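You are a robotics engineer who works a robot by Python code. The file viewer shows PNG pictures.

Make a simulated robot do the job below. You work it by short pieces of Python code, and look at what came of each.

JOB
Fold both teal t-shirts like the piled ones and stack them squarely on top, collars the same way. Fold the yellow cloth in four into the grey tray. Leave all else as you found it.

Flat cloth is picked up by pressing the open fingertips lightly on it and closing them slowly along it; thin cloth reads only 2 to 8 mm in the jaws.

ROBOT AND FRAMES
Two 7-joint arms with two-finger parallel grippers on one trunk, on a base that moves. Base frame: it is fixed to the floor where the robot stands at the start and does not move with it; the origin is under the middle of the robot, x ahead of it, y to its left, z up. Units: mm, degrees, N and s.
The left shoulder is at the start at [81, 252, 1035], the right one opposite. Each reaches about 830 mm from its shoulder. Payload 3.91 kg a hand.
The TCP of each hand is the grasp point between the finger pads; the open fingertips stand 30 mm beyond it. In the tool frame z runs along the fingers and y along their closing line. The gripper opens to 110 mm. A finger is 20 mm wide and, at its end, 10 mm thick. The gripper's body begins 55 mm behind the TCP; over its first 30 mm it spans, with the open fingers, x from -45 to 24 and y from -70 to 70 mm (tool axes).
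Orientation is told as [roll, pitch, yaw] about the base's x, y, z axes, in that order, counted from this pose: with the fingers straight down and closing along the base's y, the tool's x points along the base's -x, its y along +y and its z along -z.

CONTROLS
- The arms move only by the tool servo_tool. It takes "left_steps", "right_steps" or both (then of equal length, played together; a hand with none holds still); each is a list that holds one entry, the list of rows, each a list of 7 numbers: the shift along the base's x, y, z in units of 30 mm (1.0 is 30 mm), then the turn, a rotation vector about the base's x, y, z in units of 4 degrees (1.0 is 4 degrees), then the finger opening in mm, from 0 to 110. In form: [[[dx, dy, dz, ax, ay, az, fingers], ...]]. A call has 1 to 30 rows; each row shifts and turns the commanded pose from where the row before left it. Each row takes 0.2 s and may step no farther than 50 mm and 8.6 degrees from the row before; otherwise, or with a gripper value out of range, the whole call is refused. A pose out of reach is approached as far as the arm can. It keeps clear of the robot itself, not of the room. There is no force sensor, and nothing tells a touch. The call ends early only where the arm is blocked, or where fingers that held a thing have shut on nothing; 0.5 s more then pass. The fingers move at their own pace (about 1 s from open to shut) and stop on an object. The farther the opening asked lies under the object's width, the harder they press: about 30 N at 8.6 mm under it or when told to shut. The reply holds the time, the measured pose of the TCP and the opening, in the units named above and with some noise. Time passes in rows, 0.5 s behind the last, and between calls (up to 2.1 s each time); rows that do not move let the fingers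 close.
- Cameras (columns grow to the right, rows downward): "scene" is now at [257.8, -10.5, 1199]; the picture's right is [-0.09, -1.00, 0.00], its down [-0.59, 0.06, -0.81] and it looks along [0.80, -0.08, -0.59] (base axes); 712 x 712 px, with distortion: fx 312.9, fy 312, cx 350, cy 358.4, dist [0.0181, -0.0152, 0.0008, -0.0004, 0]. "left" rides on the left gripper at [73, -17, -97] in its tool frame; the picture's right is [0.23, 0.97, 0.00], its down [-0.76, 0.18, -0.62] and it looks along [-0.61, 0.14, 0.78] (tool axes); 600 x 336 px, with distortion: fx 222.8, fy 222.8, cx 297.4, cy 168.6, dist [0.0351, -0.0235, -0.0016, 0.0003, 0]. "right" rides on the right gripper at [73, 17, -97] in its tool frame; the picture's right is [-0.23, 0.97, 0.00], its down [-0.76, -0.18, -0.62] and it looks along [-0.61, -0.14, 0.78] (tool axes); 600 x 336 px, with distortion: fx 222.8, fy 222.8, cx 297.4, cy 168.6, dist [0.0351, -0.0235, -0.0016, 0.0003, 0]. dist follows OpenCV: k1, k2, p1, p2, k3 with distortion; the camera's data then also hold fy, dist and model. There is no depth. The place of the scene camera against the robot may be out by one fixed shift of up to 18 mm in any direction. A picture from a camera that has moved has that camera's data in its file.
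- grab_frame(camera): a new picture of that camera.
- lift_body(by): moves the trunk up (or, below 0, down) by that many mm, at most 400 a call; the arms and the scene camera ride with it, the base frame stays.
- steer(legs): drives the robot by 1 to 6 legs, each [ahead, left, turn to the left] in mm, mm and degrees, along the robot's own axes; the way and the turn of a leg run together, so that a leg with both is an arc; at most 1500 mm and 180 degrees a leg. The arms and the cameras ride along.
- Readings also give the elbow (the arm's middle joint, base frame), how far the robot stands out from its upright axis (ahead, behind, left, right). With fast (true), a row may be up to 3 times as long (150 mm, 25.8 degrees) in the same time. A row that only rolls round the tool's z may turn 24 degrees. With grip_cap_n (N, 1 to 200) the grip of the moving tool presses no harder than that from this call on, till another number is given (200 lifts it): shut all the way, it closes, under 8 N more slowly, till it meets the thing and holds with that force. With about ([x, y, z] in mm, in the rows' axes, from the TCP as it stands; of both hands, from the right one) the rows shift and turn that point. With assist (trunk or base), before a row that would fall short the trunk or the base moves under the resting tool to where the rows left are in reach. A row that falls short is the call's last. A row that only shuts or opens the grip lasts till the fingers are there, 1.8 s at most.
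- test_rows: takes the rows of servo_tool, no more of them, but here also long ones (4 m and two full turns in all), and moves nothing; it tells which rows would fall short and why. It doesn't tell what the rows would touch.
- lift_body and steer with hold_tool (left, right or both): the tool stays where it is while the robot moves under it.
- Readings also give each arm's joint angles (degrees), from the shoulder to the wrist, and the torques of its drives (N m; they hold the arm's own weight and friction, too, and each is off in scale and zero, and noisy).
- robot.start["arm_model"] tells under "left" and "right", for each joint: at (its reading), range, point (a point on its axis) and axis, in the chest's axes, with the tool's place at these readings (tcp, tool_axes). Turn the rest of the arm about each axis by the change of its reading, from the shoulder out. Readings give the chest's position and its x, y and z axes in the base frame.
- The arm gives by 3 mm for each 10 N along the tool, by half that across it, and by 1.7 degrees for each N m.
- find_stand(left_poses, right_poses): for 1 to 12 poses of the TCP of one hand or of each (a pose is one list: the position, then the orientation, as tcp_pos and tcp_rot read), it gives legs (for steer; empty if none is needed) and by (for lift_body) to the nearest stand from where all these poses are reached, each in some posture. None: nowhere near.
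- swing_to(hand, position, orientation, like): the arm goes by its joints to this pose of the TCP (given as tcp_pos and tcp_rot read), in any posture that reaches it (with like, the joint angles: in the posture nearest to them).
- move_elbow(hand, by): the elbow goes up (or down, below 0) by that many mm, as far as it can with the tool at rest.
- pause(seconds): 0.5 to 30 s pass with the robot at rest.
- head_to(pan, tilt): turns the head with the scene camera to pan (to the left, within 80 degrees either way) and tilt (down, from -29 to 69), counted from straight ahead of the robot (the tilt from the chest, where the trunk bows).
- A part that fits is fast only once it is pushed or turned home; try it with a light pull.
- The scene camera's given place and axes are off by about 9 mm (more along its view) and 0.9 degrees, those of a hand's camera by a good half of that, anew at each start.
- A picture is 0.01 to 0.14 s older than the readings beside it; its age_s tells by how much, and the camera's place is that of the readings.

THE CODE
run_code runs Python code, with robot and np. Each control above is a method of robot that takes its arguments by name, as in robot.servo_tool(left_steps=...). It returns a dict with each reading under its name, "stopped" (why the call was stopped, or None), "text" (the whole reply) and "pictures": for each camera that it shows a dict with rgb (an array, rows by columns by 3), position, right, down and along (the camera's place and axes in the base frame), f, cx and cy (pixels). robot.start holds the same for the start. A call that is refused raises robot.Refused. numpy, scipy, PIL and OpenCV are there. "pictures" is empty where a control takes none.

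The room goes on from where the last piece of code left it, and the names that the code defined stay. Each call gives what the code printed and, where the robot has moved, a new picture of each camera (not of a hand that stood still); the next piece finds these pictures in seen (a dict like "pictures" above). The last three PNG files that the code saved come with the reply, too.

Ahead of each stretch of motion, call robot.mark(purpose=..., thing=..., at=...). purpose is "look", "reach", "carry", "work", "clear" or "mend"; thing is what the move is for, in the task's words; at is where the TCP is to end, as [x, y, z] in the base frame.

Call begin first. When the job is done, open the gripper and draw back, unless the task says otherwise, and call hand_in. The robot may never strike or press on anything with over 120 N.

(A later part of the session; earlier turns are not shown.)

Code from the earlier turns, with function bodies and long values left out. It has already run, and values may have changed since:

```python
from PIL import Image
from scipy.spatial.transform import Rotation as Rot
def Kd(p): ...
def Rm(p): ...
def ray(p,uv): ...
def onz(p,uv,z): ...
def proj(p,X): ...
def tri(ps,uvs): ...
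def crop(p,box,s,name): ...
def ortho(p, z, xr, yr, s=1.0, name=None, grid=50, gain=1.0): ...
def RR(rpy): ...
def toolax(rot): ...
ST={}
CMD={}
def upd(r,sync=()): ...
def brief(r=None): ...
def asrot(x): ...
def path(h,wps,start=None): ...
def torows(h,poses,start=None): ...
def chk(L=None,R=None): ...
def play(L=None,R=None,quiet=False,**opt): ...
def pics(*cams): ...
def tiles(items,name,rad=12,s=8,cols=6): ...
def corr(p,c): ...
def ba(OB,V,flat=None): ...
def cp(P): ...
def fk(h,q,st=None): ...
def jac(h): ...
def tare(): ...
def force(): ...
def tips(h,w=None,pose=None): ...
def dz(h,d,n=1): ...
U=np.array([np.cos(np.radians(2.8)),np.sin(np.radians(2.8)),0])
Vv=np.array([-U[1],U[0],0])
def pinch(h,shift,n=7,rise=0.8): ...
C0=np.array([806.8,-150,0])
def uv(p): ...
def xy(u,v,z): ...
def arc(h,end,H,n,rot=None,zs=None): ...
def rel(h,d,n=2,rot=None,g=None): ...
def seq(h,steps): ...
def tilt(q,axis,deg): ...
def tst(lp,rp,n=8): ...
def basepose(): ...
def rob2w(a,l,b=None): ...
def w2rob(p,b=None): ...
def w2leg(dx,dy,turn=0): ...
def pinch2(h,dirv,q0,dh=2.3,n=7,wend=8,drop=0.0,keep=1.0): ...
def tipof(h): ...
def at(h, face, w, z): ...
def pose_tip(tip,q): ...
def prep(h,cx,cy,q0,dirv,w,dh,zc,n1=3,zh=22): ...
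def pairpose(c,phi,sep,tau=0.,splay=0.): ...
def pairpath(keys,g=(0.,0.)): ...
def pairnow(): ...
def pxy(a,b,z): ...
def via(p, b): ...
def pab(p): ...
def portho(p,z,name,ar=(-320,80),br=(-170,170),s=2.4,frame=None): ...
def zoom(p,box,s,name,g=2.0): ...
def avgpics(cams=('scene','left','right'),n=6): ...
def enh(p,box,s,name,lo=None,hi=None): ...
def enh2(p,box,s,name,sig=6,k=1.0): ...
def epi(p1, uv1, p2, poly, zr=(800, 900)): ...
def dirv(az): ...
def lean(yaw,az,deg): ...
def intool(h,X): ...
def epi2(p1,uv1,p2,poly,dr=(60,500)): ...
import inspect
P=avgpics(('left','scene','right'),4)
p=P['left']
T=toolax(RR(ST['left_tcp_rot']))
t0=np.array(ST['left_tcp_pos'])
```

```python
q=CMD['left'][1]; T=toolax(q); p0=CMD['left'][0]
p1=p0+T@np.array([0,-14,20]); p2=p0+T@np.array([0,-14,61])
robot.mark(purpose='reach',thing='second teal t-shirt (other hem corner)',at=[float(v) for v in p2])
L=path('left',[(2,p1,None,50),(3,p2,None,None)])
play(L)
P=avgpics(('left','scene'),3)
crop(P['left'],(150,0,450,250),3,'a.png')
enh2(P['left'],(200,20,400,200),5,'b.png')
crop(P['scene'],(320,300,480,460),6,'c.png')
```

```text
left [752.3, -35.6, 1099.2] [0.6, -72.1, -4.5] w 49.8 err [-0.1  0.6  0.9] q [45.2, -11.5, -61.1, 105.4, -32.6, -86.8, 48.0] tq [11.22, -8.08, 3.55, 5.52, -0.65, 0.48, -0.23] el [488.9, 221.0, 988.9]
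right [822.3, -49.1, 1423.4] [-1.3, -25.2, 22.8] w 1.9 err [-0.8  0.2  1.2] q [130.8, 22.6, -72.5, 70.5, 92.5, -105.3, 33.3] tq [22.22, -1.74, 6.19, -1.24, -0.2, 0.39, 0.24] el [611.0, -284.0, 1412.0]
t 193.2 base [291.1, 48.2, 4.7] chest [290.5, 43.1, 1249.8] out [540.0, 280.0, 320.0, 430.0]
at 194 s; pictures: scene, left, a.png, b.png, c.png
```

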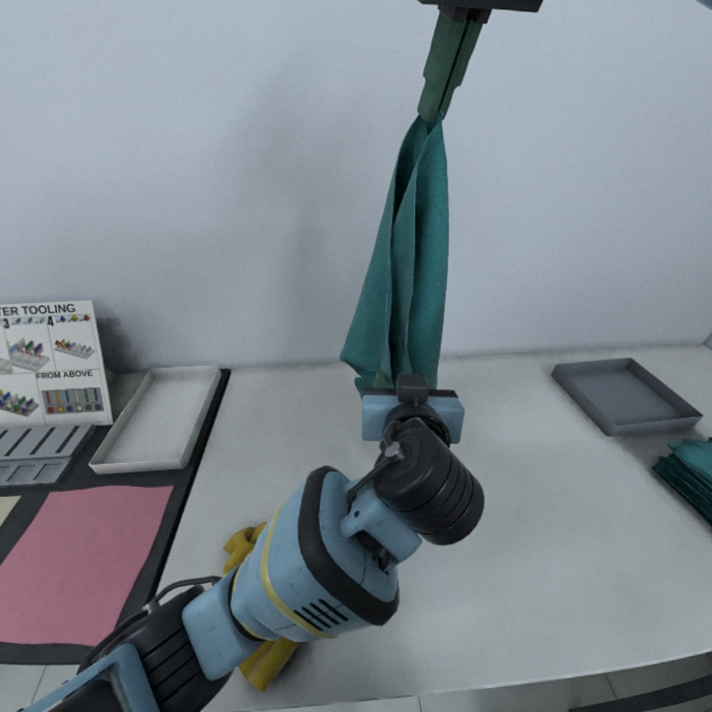

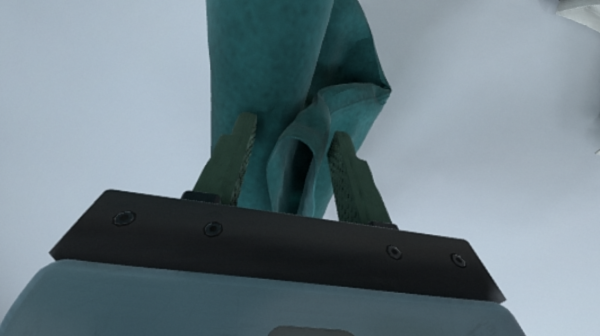

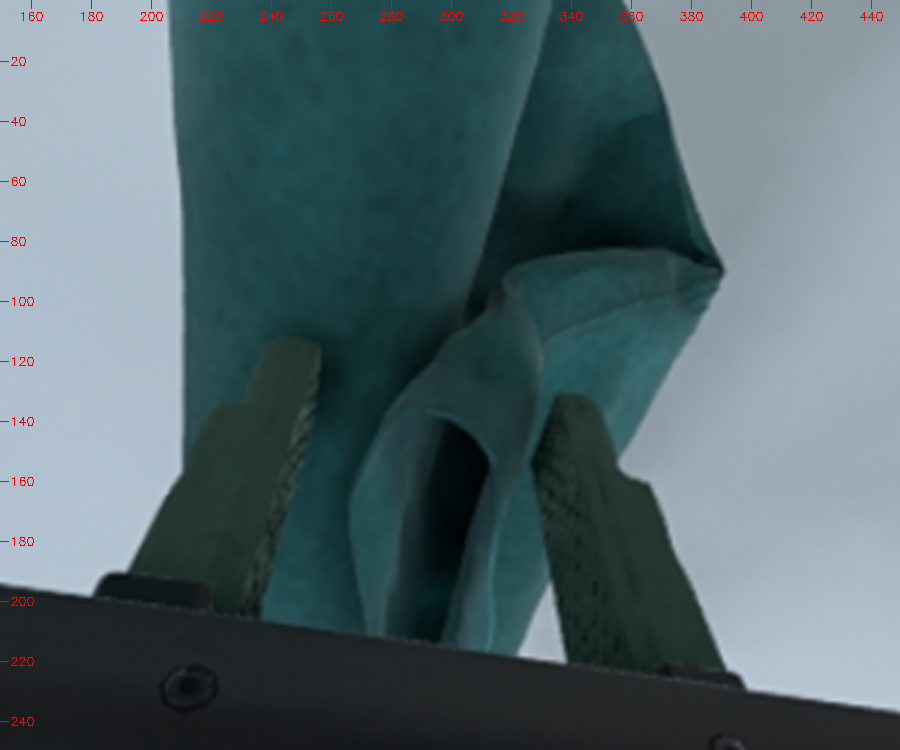

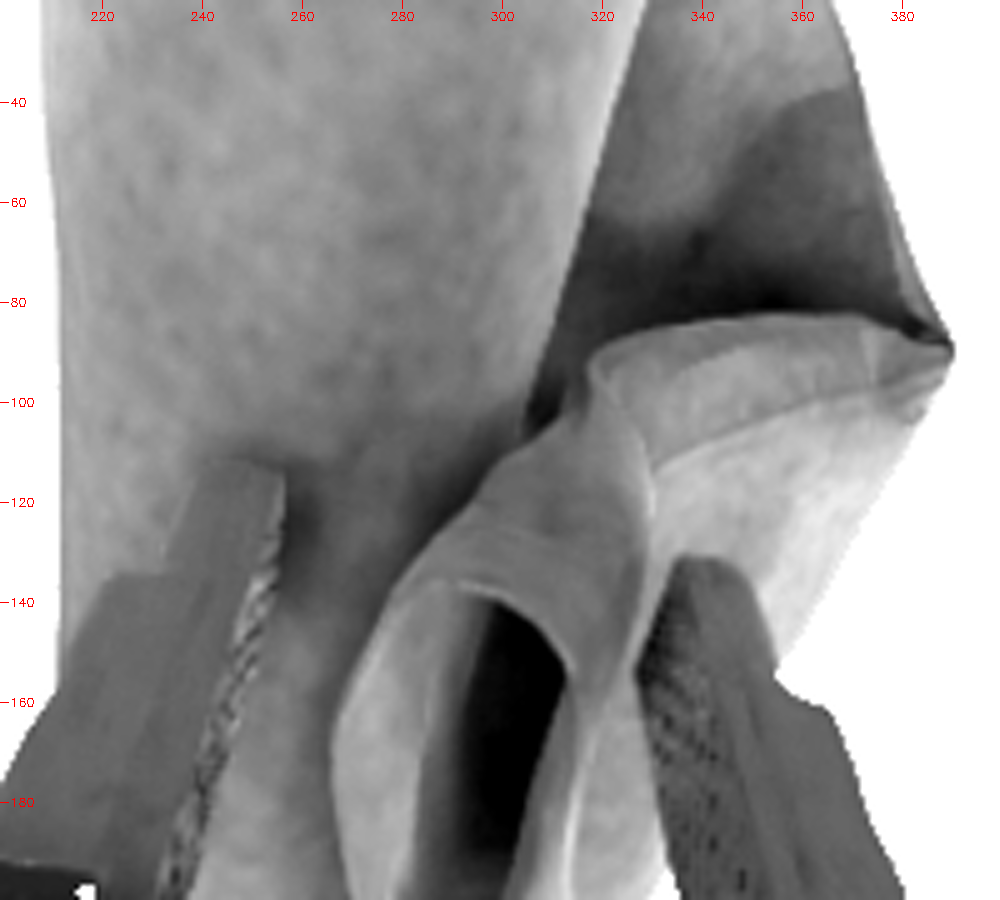

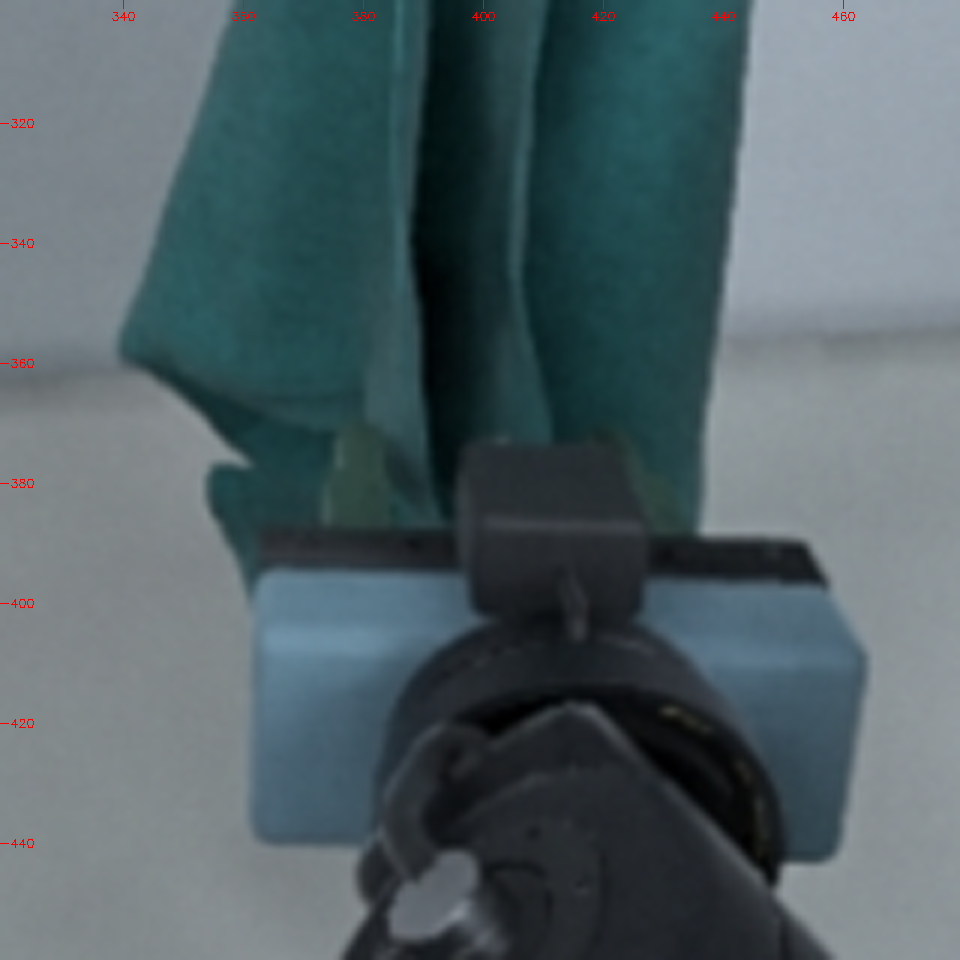

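```python
p=P['left']; T=toolax(RR(ST['left_tcp_rot'])); t0=np.array(ST['left_tcp_pos'])
for Xl in [(17,-4,-36),(11,-4,-21),(8.5,-4,-13),(6,-4,-6),(0,-4,9)]:
    print(Xl,proj(p,t0+T@(np.array(Xl)+[0,0,30])))
for Xl in [(10,-25,0),(-10,-25,0),(10,25,0),(-10,25,0)]:
    print(Xl,proj(p,t0+T@(np.array(Xl)+[0,0,30])))
```

```text
(17, -4, -36) [[292.98896978 139.44456944]]
(11, -4, -21) [[291.07419809 134.44925449]]
(8.5, -4, -13) [[290.46767712 131.23979005]]
(6, -4, -6) [[289.89275898 129.15783218]]
(0, -4, 9) [[288.65376861 126.14207167]]
(10, -25, 0) [[258.32441603 112.23145806]]
(-10, -25, 0) [[255.04489127 139.32691403]]
(10, 25, 0) [[334.71571545 127.91974422]]
(-10, 25, 0) [[325.5993497  152.56790705]]
at 194 s; pictures: none, as the robot has not moved
```

```python
p0=CMD['left'][0]; T=toolax(CMD['left'][1])
robot.mark(purpose='reach',thing='second teal t-shirt (other hem corner)',at=[float(v) for v in p0])
L=path('left',[(4,p0+T@np.array([0,0,0]),None,8),(2,None,None,0),(1,None,None,0)])
play(L)
P=avgpics(('left','scene'),3)
crop(P['left'],(150,0,450,250),3,'a.png')
enh2(P['left'],(200,20,400,200),5,'b.png')
print(C0,U,Vv)
```

```text
left [752.4, -35.7, 1098.9] [0.7, -72.0, -4.6] w 2.9 err [-0.   0.5  0.6] q [45.2, -11.5, -61.1, 105.4, -32.6, -86.8, 48.0] tq [12.15, -8.77, 3.7, 4.96, -0.69, 0.59, -0.28] el [488.9, 221.0, 988.9]
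right [822.5, -49.1, 1423.3] [-1.3, -25.2, 22.8] w 1.9 err [-0.6  0.2  1.1] q [130.7, 22.6, -72.5, 70.5, 92.4, -105.3, 33.3] tq [22.21, -1.8, 6.19, -1.07, -0.19, 0.39, 0.23] el [610.9, -285.0, 1412.0]
t 197.2 base [291.1, 48.2, 4.7] chest [290.6, 43.1, 1249.8] out [540.0, 280.0, 320.0, 430.0]
[ 806.8 -150.     0. ] [0.99880614 0.04884977 0.        ] [-0.04884977  0.99880614  0.        ]
at 197 s; pictures: scene, left, a.png, b.png
```

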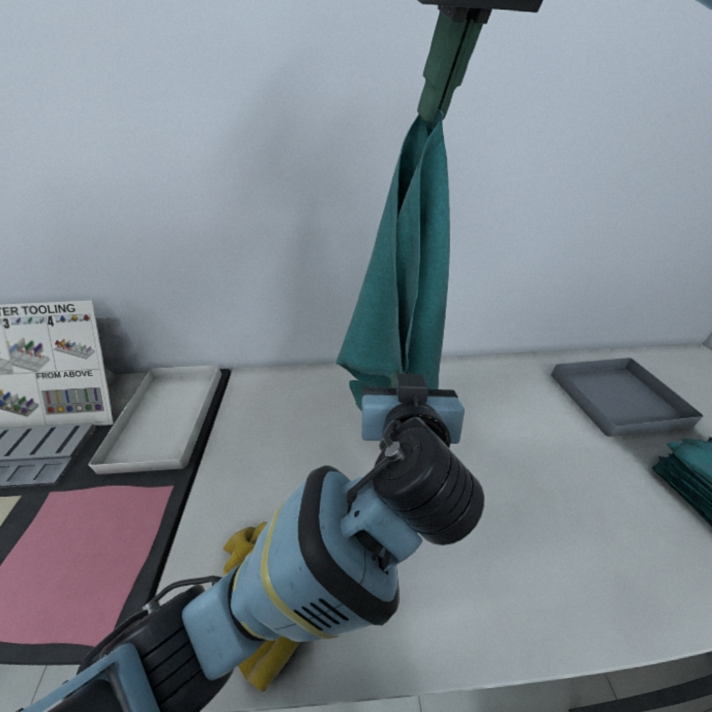

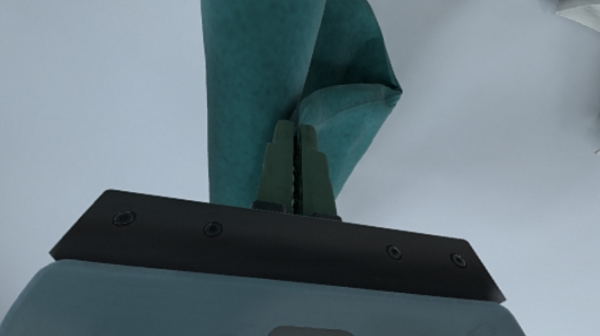

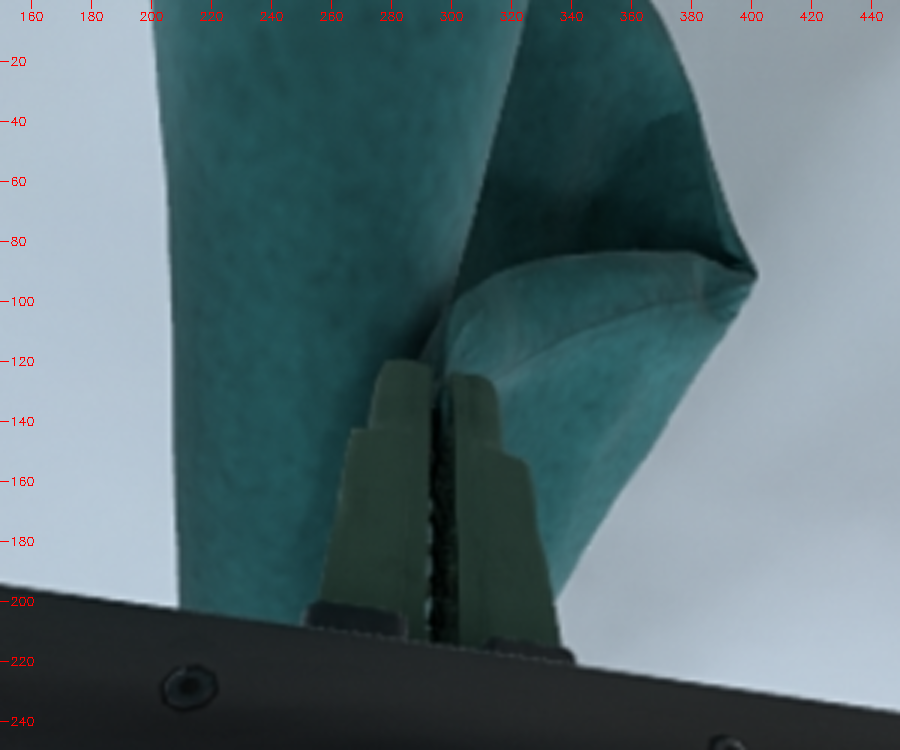

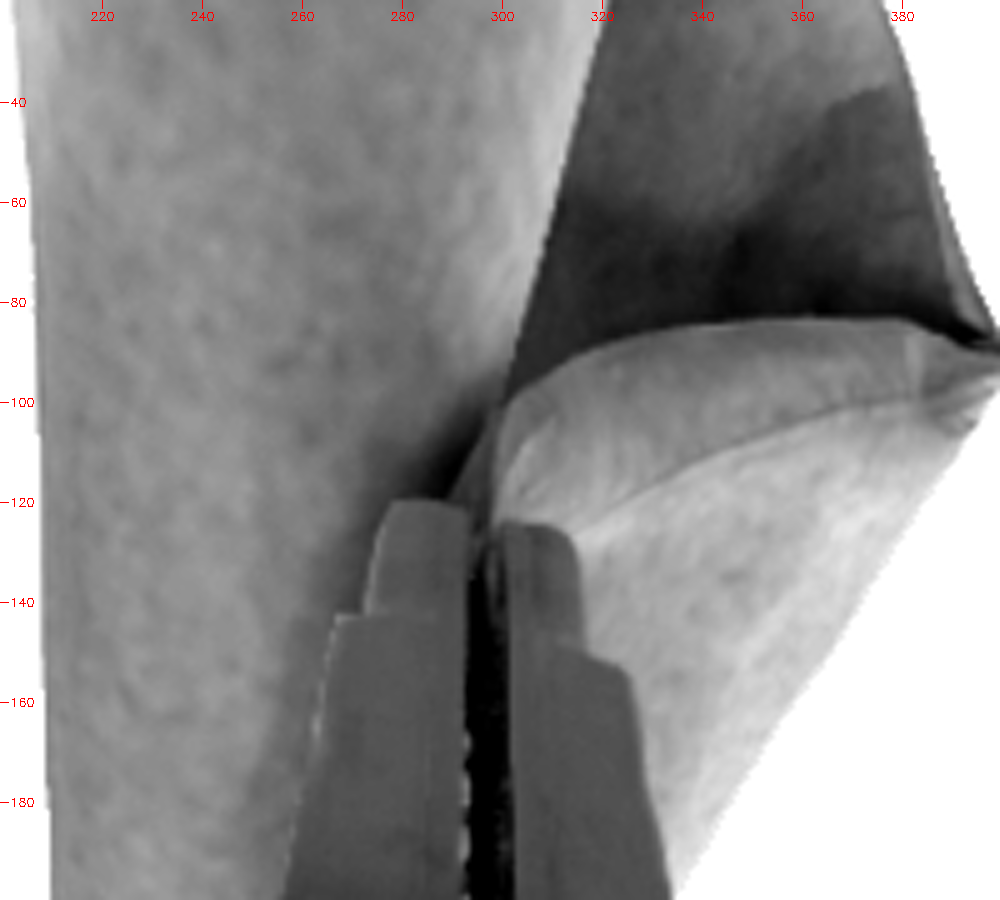

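```python
def tippath(h,keys):
    """keys (n,tip,q,g): interpolate finger tips"""
    p,q,g=CMD[h]; out=path(h,keys,start=(tipof(h),q,g))
    return [(pose_tip(t,qq),qq,gg) for t,qq,gg in out]
phi=62; c=np.array([760,-10,1375.]); d=np.array([np.cos(np.radians(phi)),np.sin(np.radians(phi)),0]); sep=315
tl=c+d*sep/2; tr=c-d*sep/2
L=tippath('left',[(4,[750,30,1130],lean(-25,-6,62),0),(6,[770,130,1245],lean(-70,-8,44),0),(7,tl,lean(phi-180,-5,28),0)])
R=tippath('right',[(4,[825,-50,1393],lean(26,20,25),0),(6,[770,-100,1385],lean(44,17,25),0),(7,tr,lean(phi,12,22),0)])
chk(L,R)
for a,b in zip(L,R):
    ta=a[0]+30*toolax(a[1])[:,2]; tb=b[0]+30*toolax(b[1])[:,2]; print(ta.round(),tb.round(),np.linalg.norm(ta-tb).round())
```

```text
left 17 max step 30.900000000000002 max turn 7.92
right 17 max step 15.0 max turn 3.04
every row is in reach
[ 769.  -21. 1097.] [ 834.  -45. 1395.] 306.0
[ 759.   -4. 1106.] [ 832.  -46. 1394.] 300.0
[ 753.   13. 1117.] [ 829.  -48. 1394.] 293.0
[ 750.   30. 1130.] [ 825.  -50. 1393.] 285.0
[ 751.   49. 1145.] [ 820.  -54. 1392.] 277.0
[ 753.   71. 1163.] [ 812.  -61. 1391.] 270.0
[ 756.   93. 1183.] [ 802.  -71. 1390.] 267.0
[ 761.  112. 1204.] [ 792.  -81. 1388.] 268.0
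[ 765.  125. 1225.] [ 781.  -91. 1386.] 270.0
[ 770.  130. 1245.] [ 770. -100. 1385.] 269.0
[ 776.  130. 1264.] [ 759. -108. 1384.] 267.0
[ 783.  130. 1283.] [ 748. -115. 1382.] 267.0
[ 791.  130. 1301.] [ 737. -122. 1381.] 270.0
[ 800.  130. 1320.] [ 725. -129. 1379.] 276.0
[ 811.  130. 1338.] [ 712. -136. 1378.] 286.0
[ 822.  129. 1357.] [ 699. -143. 1376.] 299.0
[ 834.  129. 1375.] [ 686. -149. 1375.] 315.0
at 197 s; pictures: scene
```

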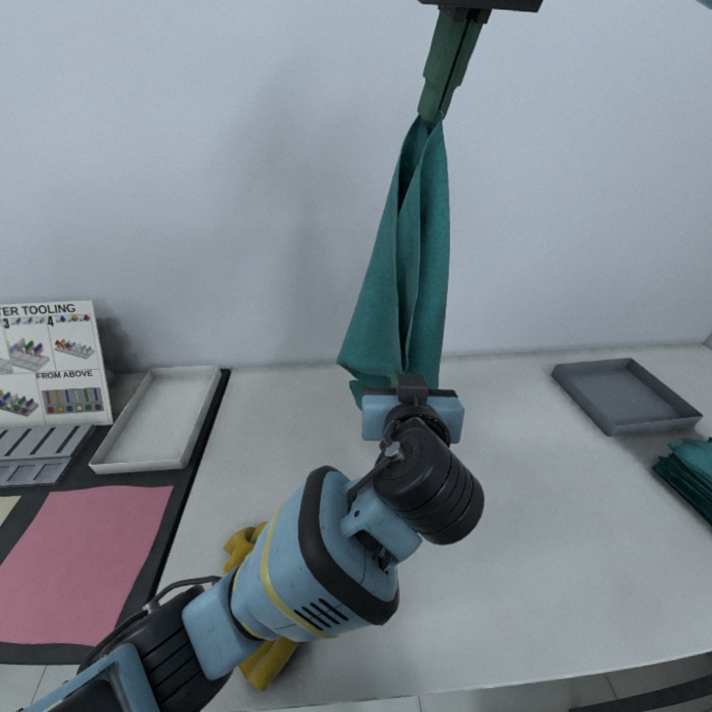

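```python
robot.mark(purpose='work',thing='second teal t-shirt (spread it by the hem)',at=[float(v) for v in L[-1][0]])
play(L,R)
P=avgpics(('scene','left','right'),3)
crop(P['scene'],(180,60,680,620),2,'a.png')
```

```text
left [819.8, 130.5, 1402.0] [26.3, 10.3, -115.7] w 2.9 err [-0.1  0.2  0.5] q [127.0, 9.8, -69.7, 66.1, 83.1, -103.4, -66.5] tq [18.59, 2.09, 6.2, -1.88, -0.64, 0.18, -0.27] el [579.9, 350.2, 1401.9]
right [674.7, -150.8, 1403.8] [-17.3, -14.0, 64.2] w 1.9 err [-0.4  0.6  1. ] q [145.2, 47.8, -81.8, 106.1, 113.5, -106.5, 6.9] tq [15.4, -5.46, 5.5, -4.21, -0.2, -0.17, 0.19] el [523.0, -417.0, 1419.9]
t 201.3 base [291.1, 48.2, 4.7] chest [290.8, 43.6, 1249.9] out [560.0, 280.0, 360.0, 550.0]
at 204 s; pictures: scene, right, left, a.png
```

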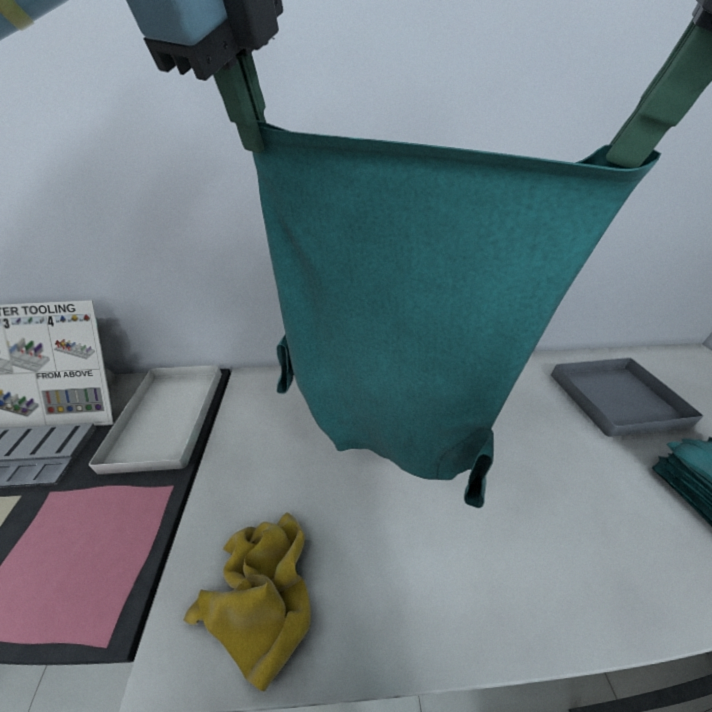

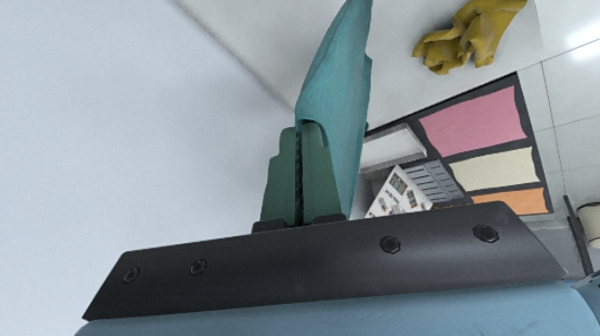

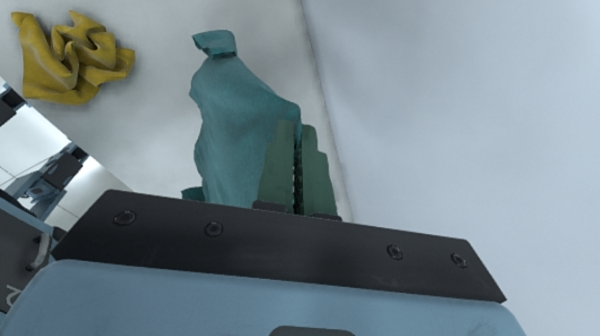

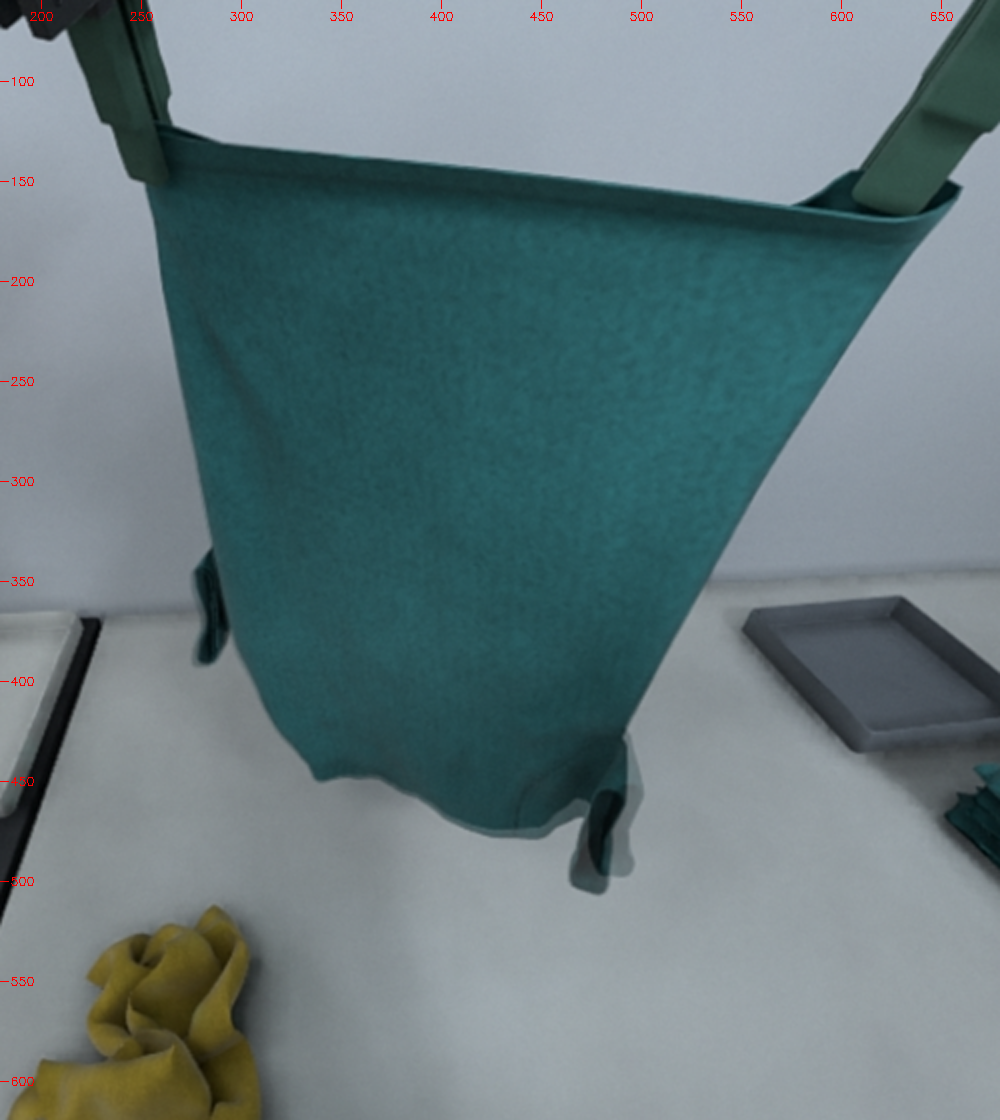

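```python
print([pxy(a,b,890).round() for a in(-226,17) for b in(-100,100)])
def pl(p,q): return [float(v) for v in p]+[float(v) for v in q.as_euler('xyz',degrees=True)]
print(pl(*CMD['left'][:2]))
def laypose(cx,y,z,tau,fw,sep=315,phi=2.8):
    d=dirv(phi); c=np.array([cx,y,z],float); out=[]
    for s,y0,f in((1,phi-180,fw[0]),(-1,phi,fw[1])):
        q=tilt(lean(y0,phi,f),d,-tau); out.append((pose_tip(c+s*sep/2*d,q),q))
    return out
for cx in (790,770):
  for zs in ((1290,1040,828),):
    ps=[laypose(cx-10,30,zs[0],0,(30,12)),laypose(cx+2,-215,zs[1],-10,(20,0)),laypose(cx+14,-450,zs[2],-22,(15,-10))]
    r=robot.find_stand(left_poses=[pl(*a[0]) for a in ps],right_poses=[pl(*a[1]) for a in ps]); print(r['text'][:300])
```

```text
[array([ 601., -826.,  890.]), array([ 558., -630.,  890.]), array([ 839., -773.,  890.]), array([ 796., -578.,  890.])]
[819.9112186862133, 130.29176015788624, 1401.4884277857677, 26.079026279460543, 10.570028667119946, -115.54544641425498]
legs: None
by: None
legs: None
by: None
at 204 s; pictures: scene
```

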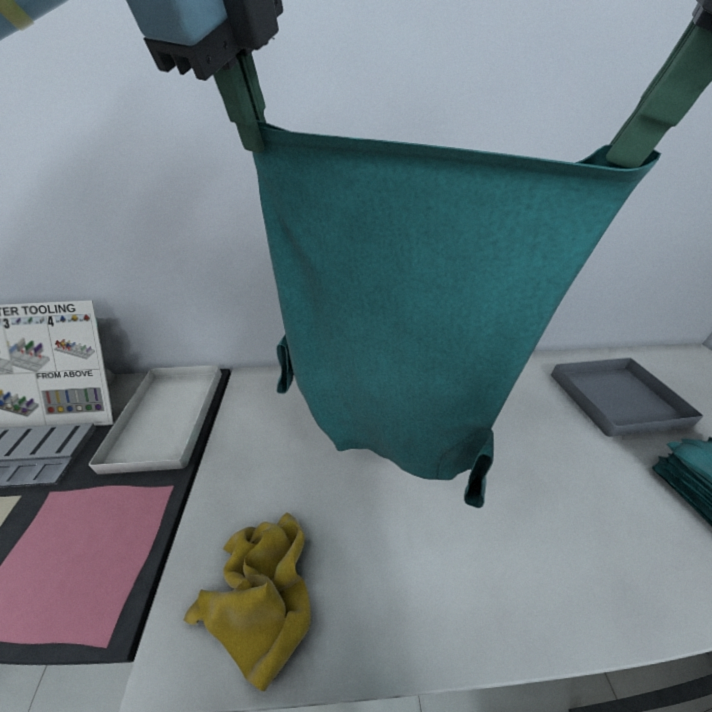

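```python
from scipy.optimize import least_squares
AM=robot.start['arm_model']
print(robot.start['chest position'],robot.start['chest axes'],robot.start['robot x, y, heading'])
def fk(h,qd,chest):
    m=AM[h]; Rr=np.eye(3); t=np.zeros(3); pts=[]
    for i in range(7):
        ax=np.array(m['axis'][i]); pt=np.array(m['point'][i]); Ri=Rot.from_rotvec(ax/np.linalg.norm(ax)*np.radians(qd[i]-m['at'][i])).as_matrix()
        pts.append(Rr@pt+t); t=t+Rr@(pt-Ri@pt); Rr=Rr@Ri
    cpos,cax=chest
    return cpos+cax@(Rr@np.array(m['tcp'])+t), cax@Rr@np.array(m['tool_axes']).T, [cpos+cax@p for p in pts]
def chestnow(): return np.array(ST['chest position']),np.array(ST['chest axes']).T
for h in('left','right'):
    p,Tm,pts=fk(h,ST[h+'_joint angles'],chestnow()); print(p.round(),ST[h+'_tcp_pos'],np.abs(Tm-toolax(RR(ST[h+'_tcp_rot']))).max().round(3),pts[3].round(),ST[h+'_elbow'])
_b=basepose(); _Rz=Rot.from_euler('z',-_b[1],degrees=True).as_matrix()
CH={200:(_Rz@(chestnow()[0]-np.r_[_b[0][:2],0]),_Rz@chestnow()[1]),0:(np.array(robot.start['chest position'],float),np.array(robot.start['chest axes']).T)}
print(CH)
def chestat(b,lift):
    Rz=Rot.from_euler('z',b[2],degrees=True).as_matrix(); return np.array([b[0],b[1],0])+Rz@CH[lift][0],Rz@CH[lift][1]
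def ik(h,p,q,chest,q0):
    Tt=toolax(q); rg=np.array(AM[h]['range']); lo=rg[:,0]+3; hi=rg[:,1]-3; q0=np.clip(q0,lo+.1,hi-.1)
    def f(x):
        a,Tm,_=fk(h,x,chest); return np.r_[a-p,np.degrees(Rot.from_matrix(Tm@Tt.T).as_rotvec())*3,(x-q0)*0.01]
    r=least_squares(f,q0,bounds=(lo,hi),max_nfev=60); return r.x,np.linalg.norm(r.fun[:6])
def iktrace(h,poses,chest,q0=None,show=True):
    x=np.array(ST[h+'_joint angles'] if q0 is None else q0,float)
    for ps in poses:
        x,e=ik(h,ps[0],ps[1],chest,x)
        if show: print(h,ps[0].round(),'e %.1f'%e,x.round(),fk(h,x,chest)[2][3].round())
    return x
```

```text
[64.7, 0.1, 1046.8] [[0.831, 0.0, -0.5562], [0.0, 1.0, 0.0], [0.5562, 0.0, 0.831]] [3.4, -0.1, 0.2]
[ 820.  130. 1402.] [819.8, 130.5, 1402.0] 0.002 [ 580.  350. 1401.] [579.9, 350.2, 1401.9]
[ 674. -151. 1404.] [674.7, -150.8, 1403.8] 0.001 [ 523. -417. 1421.] [523.0, -417.0, 1419.9]
{200: (array([-6.75908356e-01, -4.55995043e+00,  1.24990000e+03]), array([[ 9.81695200e-01, -2.47266545e-03,  1.90613425e-01],
       [ 2.36932649e-03,  9.99965102e-01,  8.84394094e-04],
       [-1.90700000e-01, -4.00000000e-04,  9.81700000e-01]])), 0: (array([6.4700e+01, 1.0000e-01, 1.0468e+03]), array([[ 0.831 ,  0.    ,  0.5562],
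       [ 0.    ,  1.    ,  0.    ],
       [-0.5562,  0.    ,  0.831 ]]))}
at 204 s; pictures: none, as the robot has not moved
```

```python
CX=lambda y: 790-0.049*(y+200)
S1=(312,-10,-20); S2=(312,-255,-20)
b0=basepose(); print(b0)
def ride(ps,b):
    dth=b[2]-basepose()[1]; Rz=Rot.from_euler('z',dth,degrees=True); o=np.r_[basepose()[0][:2],0]
    return (np.array([b[0],b[1],0])+Rz.apply(ps[0]-o),Rz*ps[1])
l0=ride(CMD['left'],S1); r0=ride(CMD['right'],S1); print(l0[0],r0[0],l0[1].as_euler('xyz',degrees=True),r0[1].as_euler('xyz',degrees=True))
K1=[laypose(CX(40),40,1345,0,(28,10)),laypose(CX(40),30,1285,-3,(26,6)),laypose(CX(-80),-80,1190,-8,(22,2)),laypose(CX(-190),-190,1090,-10,(20,0))]
K2=[laypose(CX(-190),-190,1090,-10,(20,0)),laypose(CX(-320),-320,970,-15,(16,-3)),laypose(CX(-450),-450,828,-22,(12,-5))]
for i,h in enumerate(('left','right')):
    x=iktrace(h,[(l0,r0)[i]]+[k[i] for k in K1],chestat(S1,200))
    x=iktrace(h,[K1[-1][i]],chestat(S1,0),x)
    x=iktrace(h,[k[i] for k in K2],chestat(S2,0),x)
```

```text
(array([291.1,  48.2]), 4.7)
[ 826.73276014 -156.39176113 1401.48842779] [ 577.42929734 -351.78554475 1402.81551564] [  26.07902628   10.57002867 -140.24544641] [-17.19740323 -13.93331769  39.41709713]
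left [ 827. -156. 1401.] e 0.0 [ 127.   10.  -70.   66.   83. -104.  -66.] [ 700.  142. 1402.]
left [ 921.   47. 1371.] e 0.0 [ 127.   34.  -78.   77.   79. -108. -119.] [ 714.  279. 1380.]
left [ 922.   36. 1312.] e 0.0 [ 122.   34.  -81.   82.   78. -107. -116.] [ 724.  279. 1355.]
left [ 930.  -77. 1218.] e 0.0 [ 114.   16.  -86.   66.   75. -102. -113.] [ 736.  169. 1323.]
left [ 937. -188. 1118.] e 0.0 [ 106.  -11.  -90.   27.   71.  -92. -123.] [ 683.   21. 1272.]
left [ 937. -188. 1118.] e 0.0 [ 148.  -10.  -81.   29.   74. -111. -125.] [ 719.   16. 1171.]
left [ 937. -188. 1118.] e 0.0 [ 155.   38.  -91.   87.   91. -112. -115.] [ 762.   43. 1180.]
left [ 945. -320.  998.] e 0.0 [ 142.   18.  -96.   74.   88. -106. -107.] [ 791.  -82. 1137.]
left [ 954. -454.  855.] e 7.0 [ 123.  -20.  -91.   15.   68.  -99. -127.] [ 710. -283. 1032.]
right [ 577. -352. 1403.] e 0.0 [ 145.   48.  -82.  106.  113. -106.    7.] [ 328. -530. 1420.]
right [ 616.   32. 1375.] e 0.0 [152. -10. -86.  74. 131. -93.  66.] [ 459. -246. 1500.]
right [ 618.   21. 1315.] e 0.0 [146.  -6. -89.  85. 131. -86.  69.] [ 481. -275. 1479.]
right [ 626.  -92. 1220.] e 0.0 [135.  13. -97. 106. 124. -75.  66.] [ 486. -396. 1428.]
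right [ 632. -203. 1120.] e 0.0 [ 125.   30. -107.  115.  113.  -69.   56.] [ 459. -484. 1363.]
right [ 632. -203. 1120.] e 0.0 [161.  30. -84. 107. 134. -94.  61.] [ 479. -489. 1221.]
right [ 632. -203. 1120.] e 0.0 [167.  -8. -81.  85. 135. -85.  75.] [ 548. -529. 1262.]
right [ 641. -335.  999.] e 0.0 [152.  16. -91. 113. 125. -72.  71.] [ 553. -676. 1192.]
right [ 648. -469.  856.] e 0.0 [ 136.   39. -105.  121.  112.  -64.   51.] [ 495. -788. 1086.]
at 204 s; pictures: none, as the robot has not moved
```

```python
def unride(ps,b):
    dth=basepose()[1]-b[2]; Rz=Rot.from_euler('z',dth,degrees=True); o=np.r_[basepose()[0][:2],0]
    return (o+Rz.apply(ps[0]-np.array([b[0],b[1],0])),Rz*ps[1])
def tstat(b,K,n=6):
    lp=[unride(k[0],b)+(n,) for k in K]; rp=[unride(k[1],b)+(n,) for k in K]
    L=[];R=[];sl=CMD['left'];sr=CMD['right']
    for a,c in zip(lp,rp):
        L+=path('left',[(n,a[0],a[1],None)],start=sl); sl=L[-1]
        R+=path('right',[(n,c[0],c[1],None)],start=sr); sr=R[-1]
    print(robot.test_rows(left_steps=[torows('left',L)],right_steps=[torows('right',R)])['text'])
for S1 in [(312,-40,-22),(312,-50,-18)]:
    K1=[(CMD['left'][:2],CMD['right'][:2]),laypose(CX(60),60,1340,0,(28,10)),laypose(CX(30),30,1290,-3,(26,6)),laypose(CX(-60),-60,1240,-8,(24,2)),laypose(CX(-200),-200,1130,-10,(22,0))]
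    print(S1); tstat(S1,K1)
```

```text
(312, -40, -22)
right hand would fall short: row 8, 9, 10, 11, 12, 13, 14, 15, 16, 17, 18 (row 8: the arm would meet the robot's body; short by 6.0 mm and 2.0 degrees; another posture of the arm reaches the last pose; with assist the robot looks for a place from which the rows are in reach)
(312, -50, -18)
right hand would fall short: row 9, 10, 11, 12, 13, 14, 15, 16, 17, 18, 19 (row 9: the arm would meet the robot's body; short by 25.0 mm and 7.0 degrees; another posture of the arm reaches the last pose; with assist the robot looks for a place from which the rows are in reach)
at 204 s; pictures: scene
```

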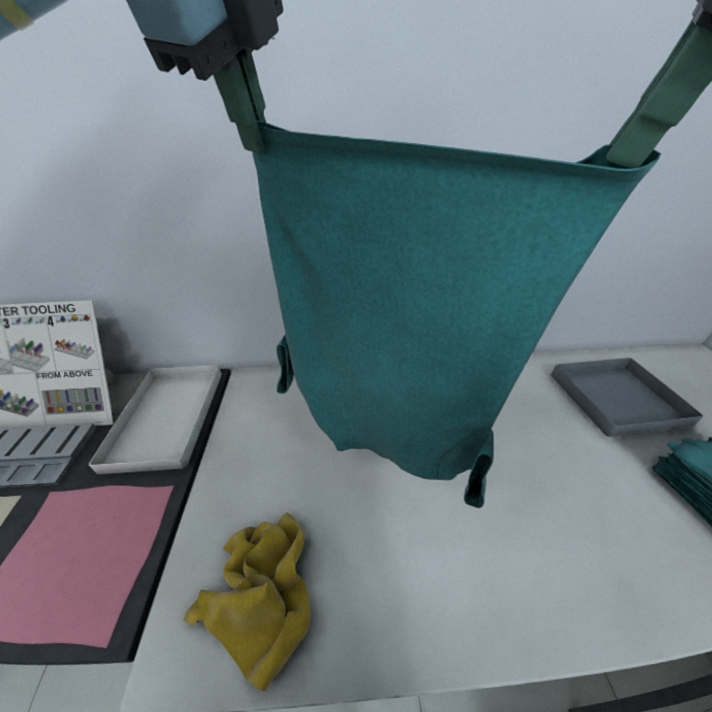

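```python
def laypose(cx,y,z,tau,fw,sep=315,phi=2.8):
    d=dirv(phi); c=np.array([cx,y,z],float); out=[]
    taus=tau if isinstance(tau,(tuple,list)) else (tau,tau)
    for s,y0,f,ta in((1,phi-180,fw[0],taus[0]),(-1,phi,fw[1],taus[1])):
        q=tilt(lean(y0,phi,f),d,-ta); out.append((pose_tip(c+s*sep/2*d,q),q))
    return out
for S1,fr,ta in [((312,-40,-22),-10,-15),((312,-40,-25),-12,-22),((305,-30,-22),-15,-20)]:
    K1=[(CMD['left'][:2],CMD['right'][:2]),laypose(CX(50),45,1335,(0,ta),(28,fr),phi=8),laypose(CX(30),25,1290,(-3,ta),(26,fr)),laypose(CX(-60),-60,1240,(-8,ta),(24,fr)),laypose(CX(-200),-190,1135,(-8,ta),(24,fr))]
    print(S1); tstat(S1,K1)
```

```text
(312, -40, -22)
right hand would fall short: row 11, 12, 13, 14, 15, 16, 17, 18 (row 11: the arm would meet the robot's body; short by 21.0 mm and 7.0 degrees; another posture of the arm reaches the last pose; with assist the robot looks for a place from which the rows are in reach)
(312, -40, -25)
right hand would fall short: row 10, 11, 12, 13, 14, 15, 16, 17, 18 (row 10: the arm would meet the robot's body; short by 4.0 mm and 1.0 degrees; another posture of the arm reaches the last pose; with assist the robot looks for a place from which the rows are in reach)
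(305, -30, -22)
right hand would fall short: row 11, 12, 13, 14, 15 (row 11: the arm would meet the robot's body; short by 17.0 mm and 6.0 degrees; another posture of the arm reaches the last pose; with assist the robot looks for a place from which the rows are in reach)
at 204 s; pictures: scene
```

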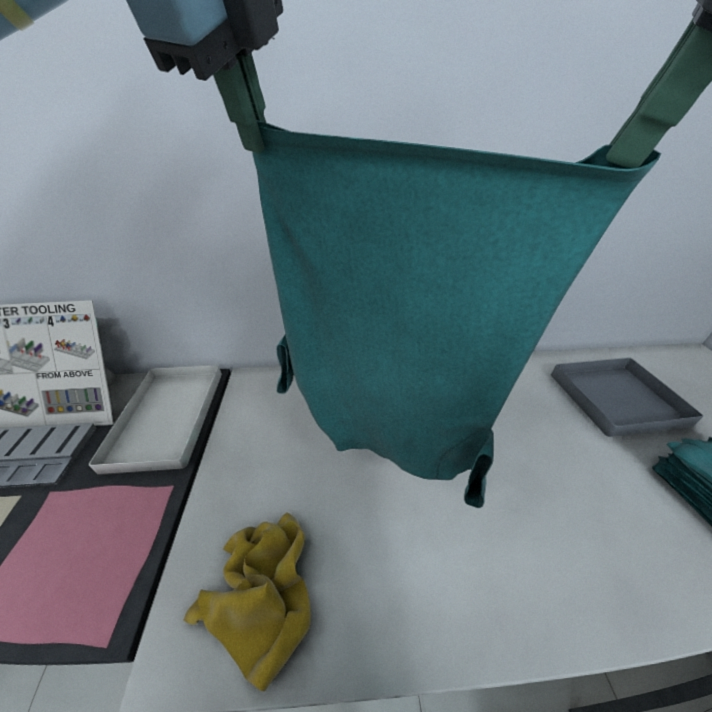

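```python
S1=(305,35,-22); S2=(315,-265,-22)
K1=[(CMD['left'][:2],CMD['right'][:2]),laypose(CX(55),55,1335,(0,-20),(28,-5),phi=8),laypose(CX(35),35,1288,(0,-22),(28,-8)),laypose(CX(-60),-60,1225,(12,-20),(30,-8)),laypose(CX(-215),-215,1085,(30,-20),(34,-8))]
tstat(S1,K1)
K2=[laypose(CX(-215),-215,1085,(30,-20),(34,-8)),laypose(CX(-340),-340,955,(22,-22),(36,-8)),laypose(CX(-455),-455,828,(10,-22),(40,-8))]
for i,h in enumerate(('left','right')):
    x=iktrace(h,[k[i] for k in K1],chestat(S1,200))
    x=iktrace(h,[k[i] for k in K2],chestat(S2,200),x)
tstat(S2,K2,9)
```

```text
every row is in reach
left [ 820.  130. 1401.] e 0.0 [ 137.   47.  -80.   97.   94. -112.  -47.] [ 681.  390. 1398.]
left [ 920.   75. 1361.] e 0.0 [ 132.   34.  -89.   76.   84. -105. -112.] [ 707.  313. 1398.]
left [ 922.   42. 1314.] e 0.0 [ 128.   33.  -90.   80.   83.  -99. -111.] [ 718.  305. 1378.]
left [ 925.  -48. 1250.] e 0.0 [119.  28. -89.  82.  77. -85. -98.] [ 735.  268. 1342.]
left [ 931. -196. 1107.] e 0.0 [102.  13. -92.  71.  56. -60. -78.] [ 739.  175. 1249.]
left [ 931. -196. 1107.] e 0.0 [102.  64. -92. 113.  59. -55. -87.] [ 692.  158. 1248.]
left [ 936. -324.  978.] e 0.0 [ 90.  37. -97.  95.  40. -59. -73.] [ 748.   19. 1191.]
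left [ 940. -444.  851.] e 0.0 [  80.    4. -102.   51.   36.  -56.  -77.] [ 709. -165. 1120.]
right [ 675. -151. 1403.] e 0.0 [138.  20. -80.  87. 111. -96. -10.] [ 430. -383. 1447.]
right [ 626.   23. 1363.] e 0.0 [140.   0. -85.  75. 143. -90.  52.] [ 478. -280. 1456.]
right [ 626.   16. 1316.] e 0.0 [135.   4. -88.  84. 143. -83.  56.] [ 485. -304. 1436.]
right [ 630.  -78. 1253.] e 0.0 [130.  17. -94.  95. 137. -81.  51.] [ 467. -380. 1404.]
right [ 638. -233. 1113.] e 0.0 [ 118.   36. -105.  102.  124.  -77.   33.] [ 418. -474. 1322.]
right [ 638. -233. 1113.] e 0.0 [ 120.   -5. -101.   93.  125.  -62.   62.] [ 549. -575. 1348.]
right [ 644. -359.  983.] e 0.0 [ 108.   12. -113.  101.  114.  -53.   50.] [ 528. -673. 1274.]
right [ 650. -474.  856.] e 0.0 [  95.   22. -120.   90.  110.  -50.   29.] [ 491. -721. 1197.]
every row is in reach
at 204 s; pictures: scene
```

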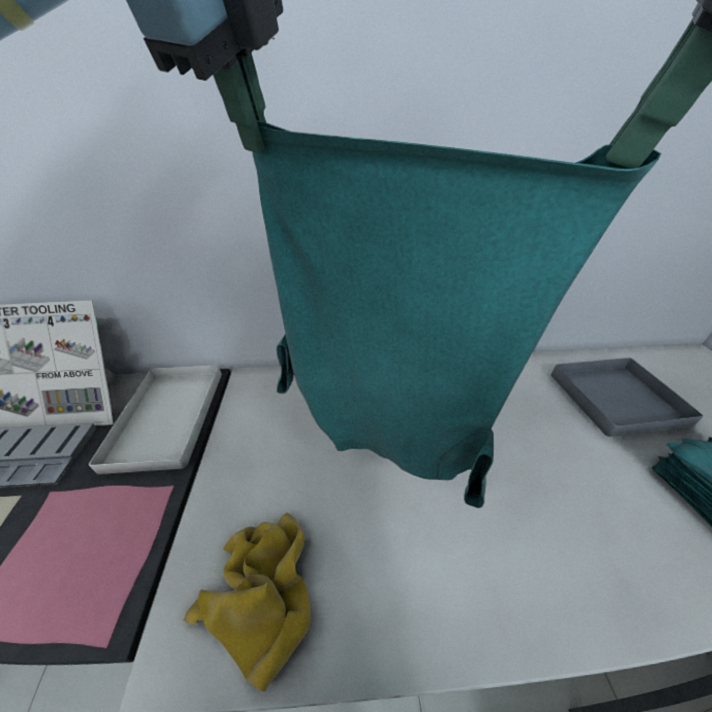

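```python
b=basepose(); S1=(b[0][0],b[0][1],b[1]); S2=(315,-215,-22)
K1=[laypose(CX(55),55,1335,(0,-15),(32,0),phi=8),laypose(CX(35),35,1288,(8,-15),(34,-3)),laypose(CX(-60),-60,1225,(22,-18),(38,-5)),laypose(CX(-165),-165,1130,(36,-20),(40,-8))]
tstat(S1,K1)
K2=[K1[-1],laypose(CX(-320),-320,975,(28,-22),(40,-8)),laypose(CX(-455),-455,828,(18,-22),(40,-8))]
for i,h in enumerate(('left','right')):
    x=iktrace(h,[k[i] for k in K1],chestat(S1,200))
    x=iktrace(h,[k[i] for k in K2],chestat(S2,200),x)
tstat(S2,K2,9)
```

```text
left hand would fall short: row 6, 23, 24 (row 6: the arm would meet the robot's body; short by 8.0 mm and 4.0 degrees; no clear posture reaches the last pose from here; it does with the base 100.0 mm ahead and 0.0 to the left; it does with the tool turned by [-15.0, -26.0, 2.0] degrees about the base axes; with assist the robot looks for a place from which the rows are in reach)
left [ 918.   75. 1360.] e 0.0 [ 128.  -17.  -79.   19.   76.  -90. -142.] [ 573.  195. 1390.]
left [ 919.   45. 1313.] e 0.0 [ 120.   -6.  -78.   45.   75.  -83. -128.] [ 602.  260. 1358.]
left [ 922.  -44. 1247.] e 0.0 [ 111.  -10.  -78.   50.   68.  -68. -112.] [ 612.  237. 1310.]
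left [ 926. -145. 1149.] e 5.1 [103. -20. -90.  41.  64. -44. -96.] [ 602.  180. 1257.]
left [ 926. -145. 1149.] e 0.0 [103.  66. -89. 118.  53. -56. -79.] [ 683.  220. 1252.]
left [ 933. -302.  995.] e 0.0 [ 89.  35. -95.  96.  33. -60. -65.] [ 749.   57. 1184.]
left [ 940. -441.  850.] e 0.0 [ 77.  -3. -98.  40.  33. -48. -76.] [ 686. -150. 1110.]
right [ 623.   25. 1364.] e 0.0 [147.  27. -92.  99. 138. -87.  73.] [ 559. -313. 1467.]
right [ 623.   20. 1317.] e 0.0 [144.  30. -95. 106. 136. -81.  78.] [ 567. -326. 1451.]
right [ 629.  -77. 1253.] e 0.0 [139.  49. -99. 120. 132. -80.  71.] [ 543. -421. 1390.]
right [ 636. -183. 1158.] e 0.0 [ 131.   69. -107.  125.  123.  -81.   55.] [ 485. -495. 1310.]
right [ 636. -183. 1158.] e 0.0 [123.  -4. -96.  92. 127. -67.  63.] [ 542. -527. 1365.]
right [ 643. -339. 1003.] e 0.0 [ 109.   18. -111.  103.  115.  -57.   48.] [ 510. -650. 1278.]
right [ 650. -474.  856.] e 0.0 [  93.   28. -118.   89.  110.  -54.   23.] [ 467. -697. 1192.]
every row is in reach
at 204 s; pictures: scene
```

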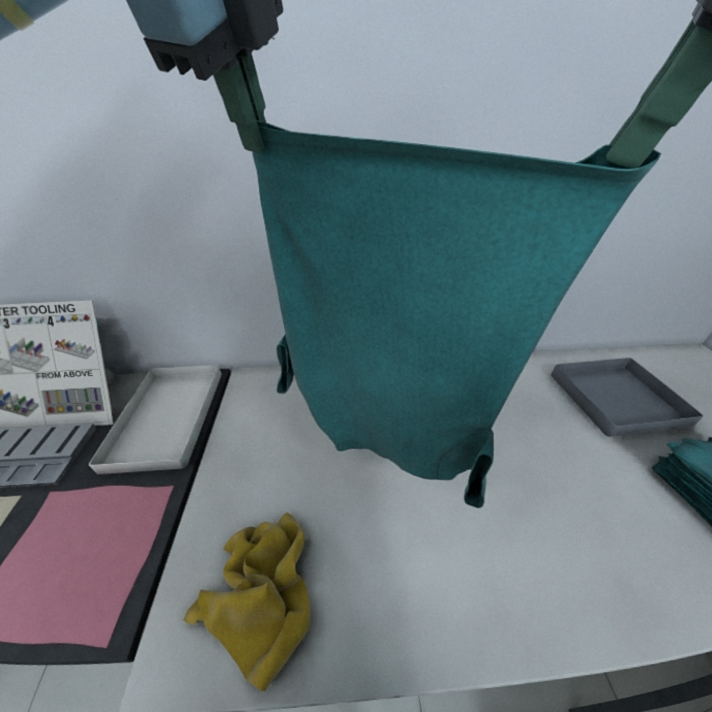

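```python
def ktip(k,i): return k[i][0]+30*toolax(k[i][1])[:,2]
def kpath(K,ns,g=(0,0)):
    return [tippath(h,[(n,ktip(k,i),k[i][1],g[i]) for k,n in zip(K,ns)]) for i,h in enumerate(('left','right'))]
K1=[laypose(765,35,1360,(8,-5),(30,12),phi=32,sep=310),laypose(CX(55),55,1330,(16,-15),(37,0),phi=7,sep=312),laypose(CX(35),32,1288,(22,-15),(39,-3),sep=312),laypose(CX(-60),-55,1232,(32,-20),(42,-5),sep=312),laypose(CX(-145),-145,1150,(40,-24),(45,-8),sep=312)]
L,R=kpath(K1,[7,7,3,5,6]); chk(L,R)
for a,b in zip(L,R):
    ta=a[0]+30*toolax(a[1])[:,2]; tb=b[0]+30*toolax(b[1])[:,2]; print(ta.round(),tb.round(),np.linalg.norm(ta-tb).round())
S2=(315,-205,-22)
K2=[K1[-1],laypose(CX(-320),-320,975,(30,-24),(42,-8)),laypose(CX(-455),-455,828,(20,-22),(42,-8))]
tstat(S2,K2,9)
```

```text
left 28 max step 21.299999999999997 max turn 4.72
right 28 max step 24.0 max turn 5.08
every row is in reach
[ 845.  129. 1374.] [ 676. -133. 1374.] 312.0
[ 855.  128. 1372.] [ 666. -118. 1372.] 310.0
[ 864.  126. 1370.] [ 657. -103. 1370.] 309.0
[ 873.  124. 1368.] [ 649.  -88. 1368.] 309.0
[ 882.  122. 1365.] [ 642.  -74. 1365.] 310.0
[ 890.  120. 1363.] [ 637.  -60. 1363.] 310.0
[ 896.  117. 1360.] [ 634.  -47. 1360.] 310.0
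[ 903.  114. 1357.] [ 631.  -33. 1357.] 309.0
[ 910.  109. 1354.] [ 629.  -17. 1354.] 308.0
[ 916.  104. 1351.] [ 627.   -2. 1351.] 308.0
[ 922.   97. 1347.] [ 625.   13. 1347.] 309.0
[ 927.   90. 1342.] [ 624.   25. 1342.] 310.0
[ 930.   82. 1337.] [ 623.   33. 1337.] 311.0
[ 932.   74. 1330.] [ 623.   36. 1330.] 312.0
[ 933.   64. 1319.] [ 623.   34. 1319.] 312.0
[ 934.   53. 1303.] [ 623.   30. 1303.] 312.0
[ 934.   40. 1288.] [ 623.   24. 1288.] 312.0
[ 935.   24. 1276.] [ 623.   14. 1276.] 312.0
[ 936.    7. 1265.] [ 624.   -3. 1265.] 312.0
[ 937.  -12. 1255.] [ 625.  -23. 1255.] 312.0
[ 938.  -30. 1244.] [ 626.  -44. 1244.] 312.0
[ 939.  -47. 1232.] [ 627.  -63. 1232.] 312.0
[ 940.  -63. 1219.] [ 628.  -79. 1219.] 312.0
[ 940.  -79. 1207.] [ 629.  -94. 1207.] 312.0
[ 941.  -94. 1193.] [ 630. -109. 1193.] 312.0
[ 942. -109. 1179.] [ 630. -124. 1179.] 312.0
[ 943. -123. 1165.] [ 631. -139. 1165.] 312.0
[ 943. -137. 1150.] [ 631. -153. 1150.] 312.0
every row is in reach
at 204 s; pictures: scene
```

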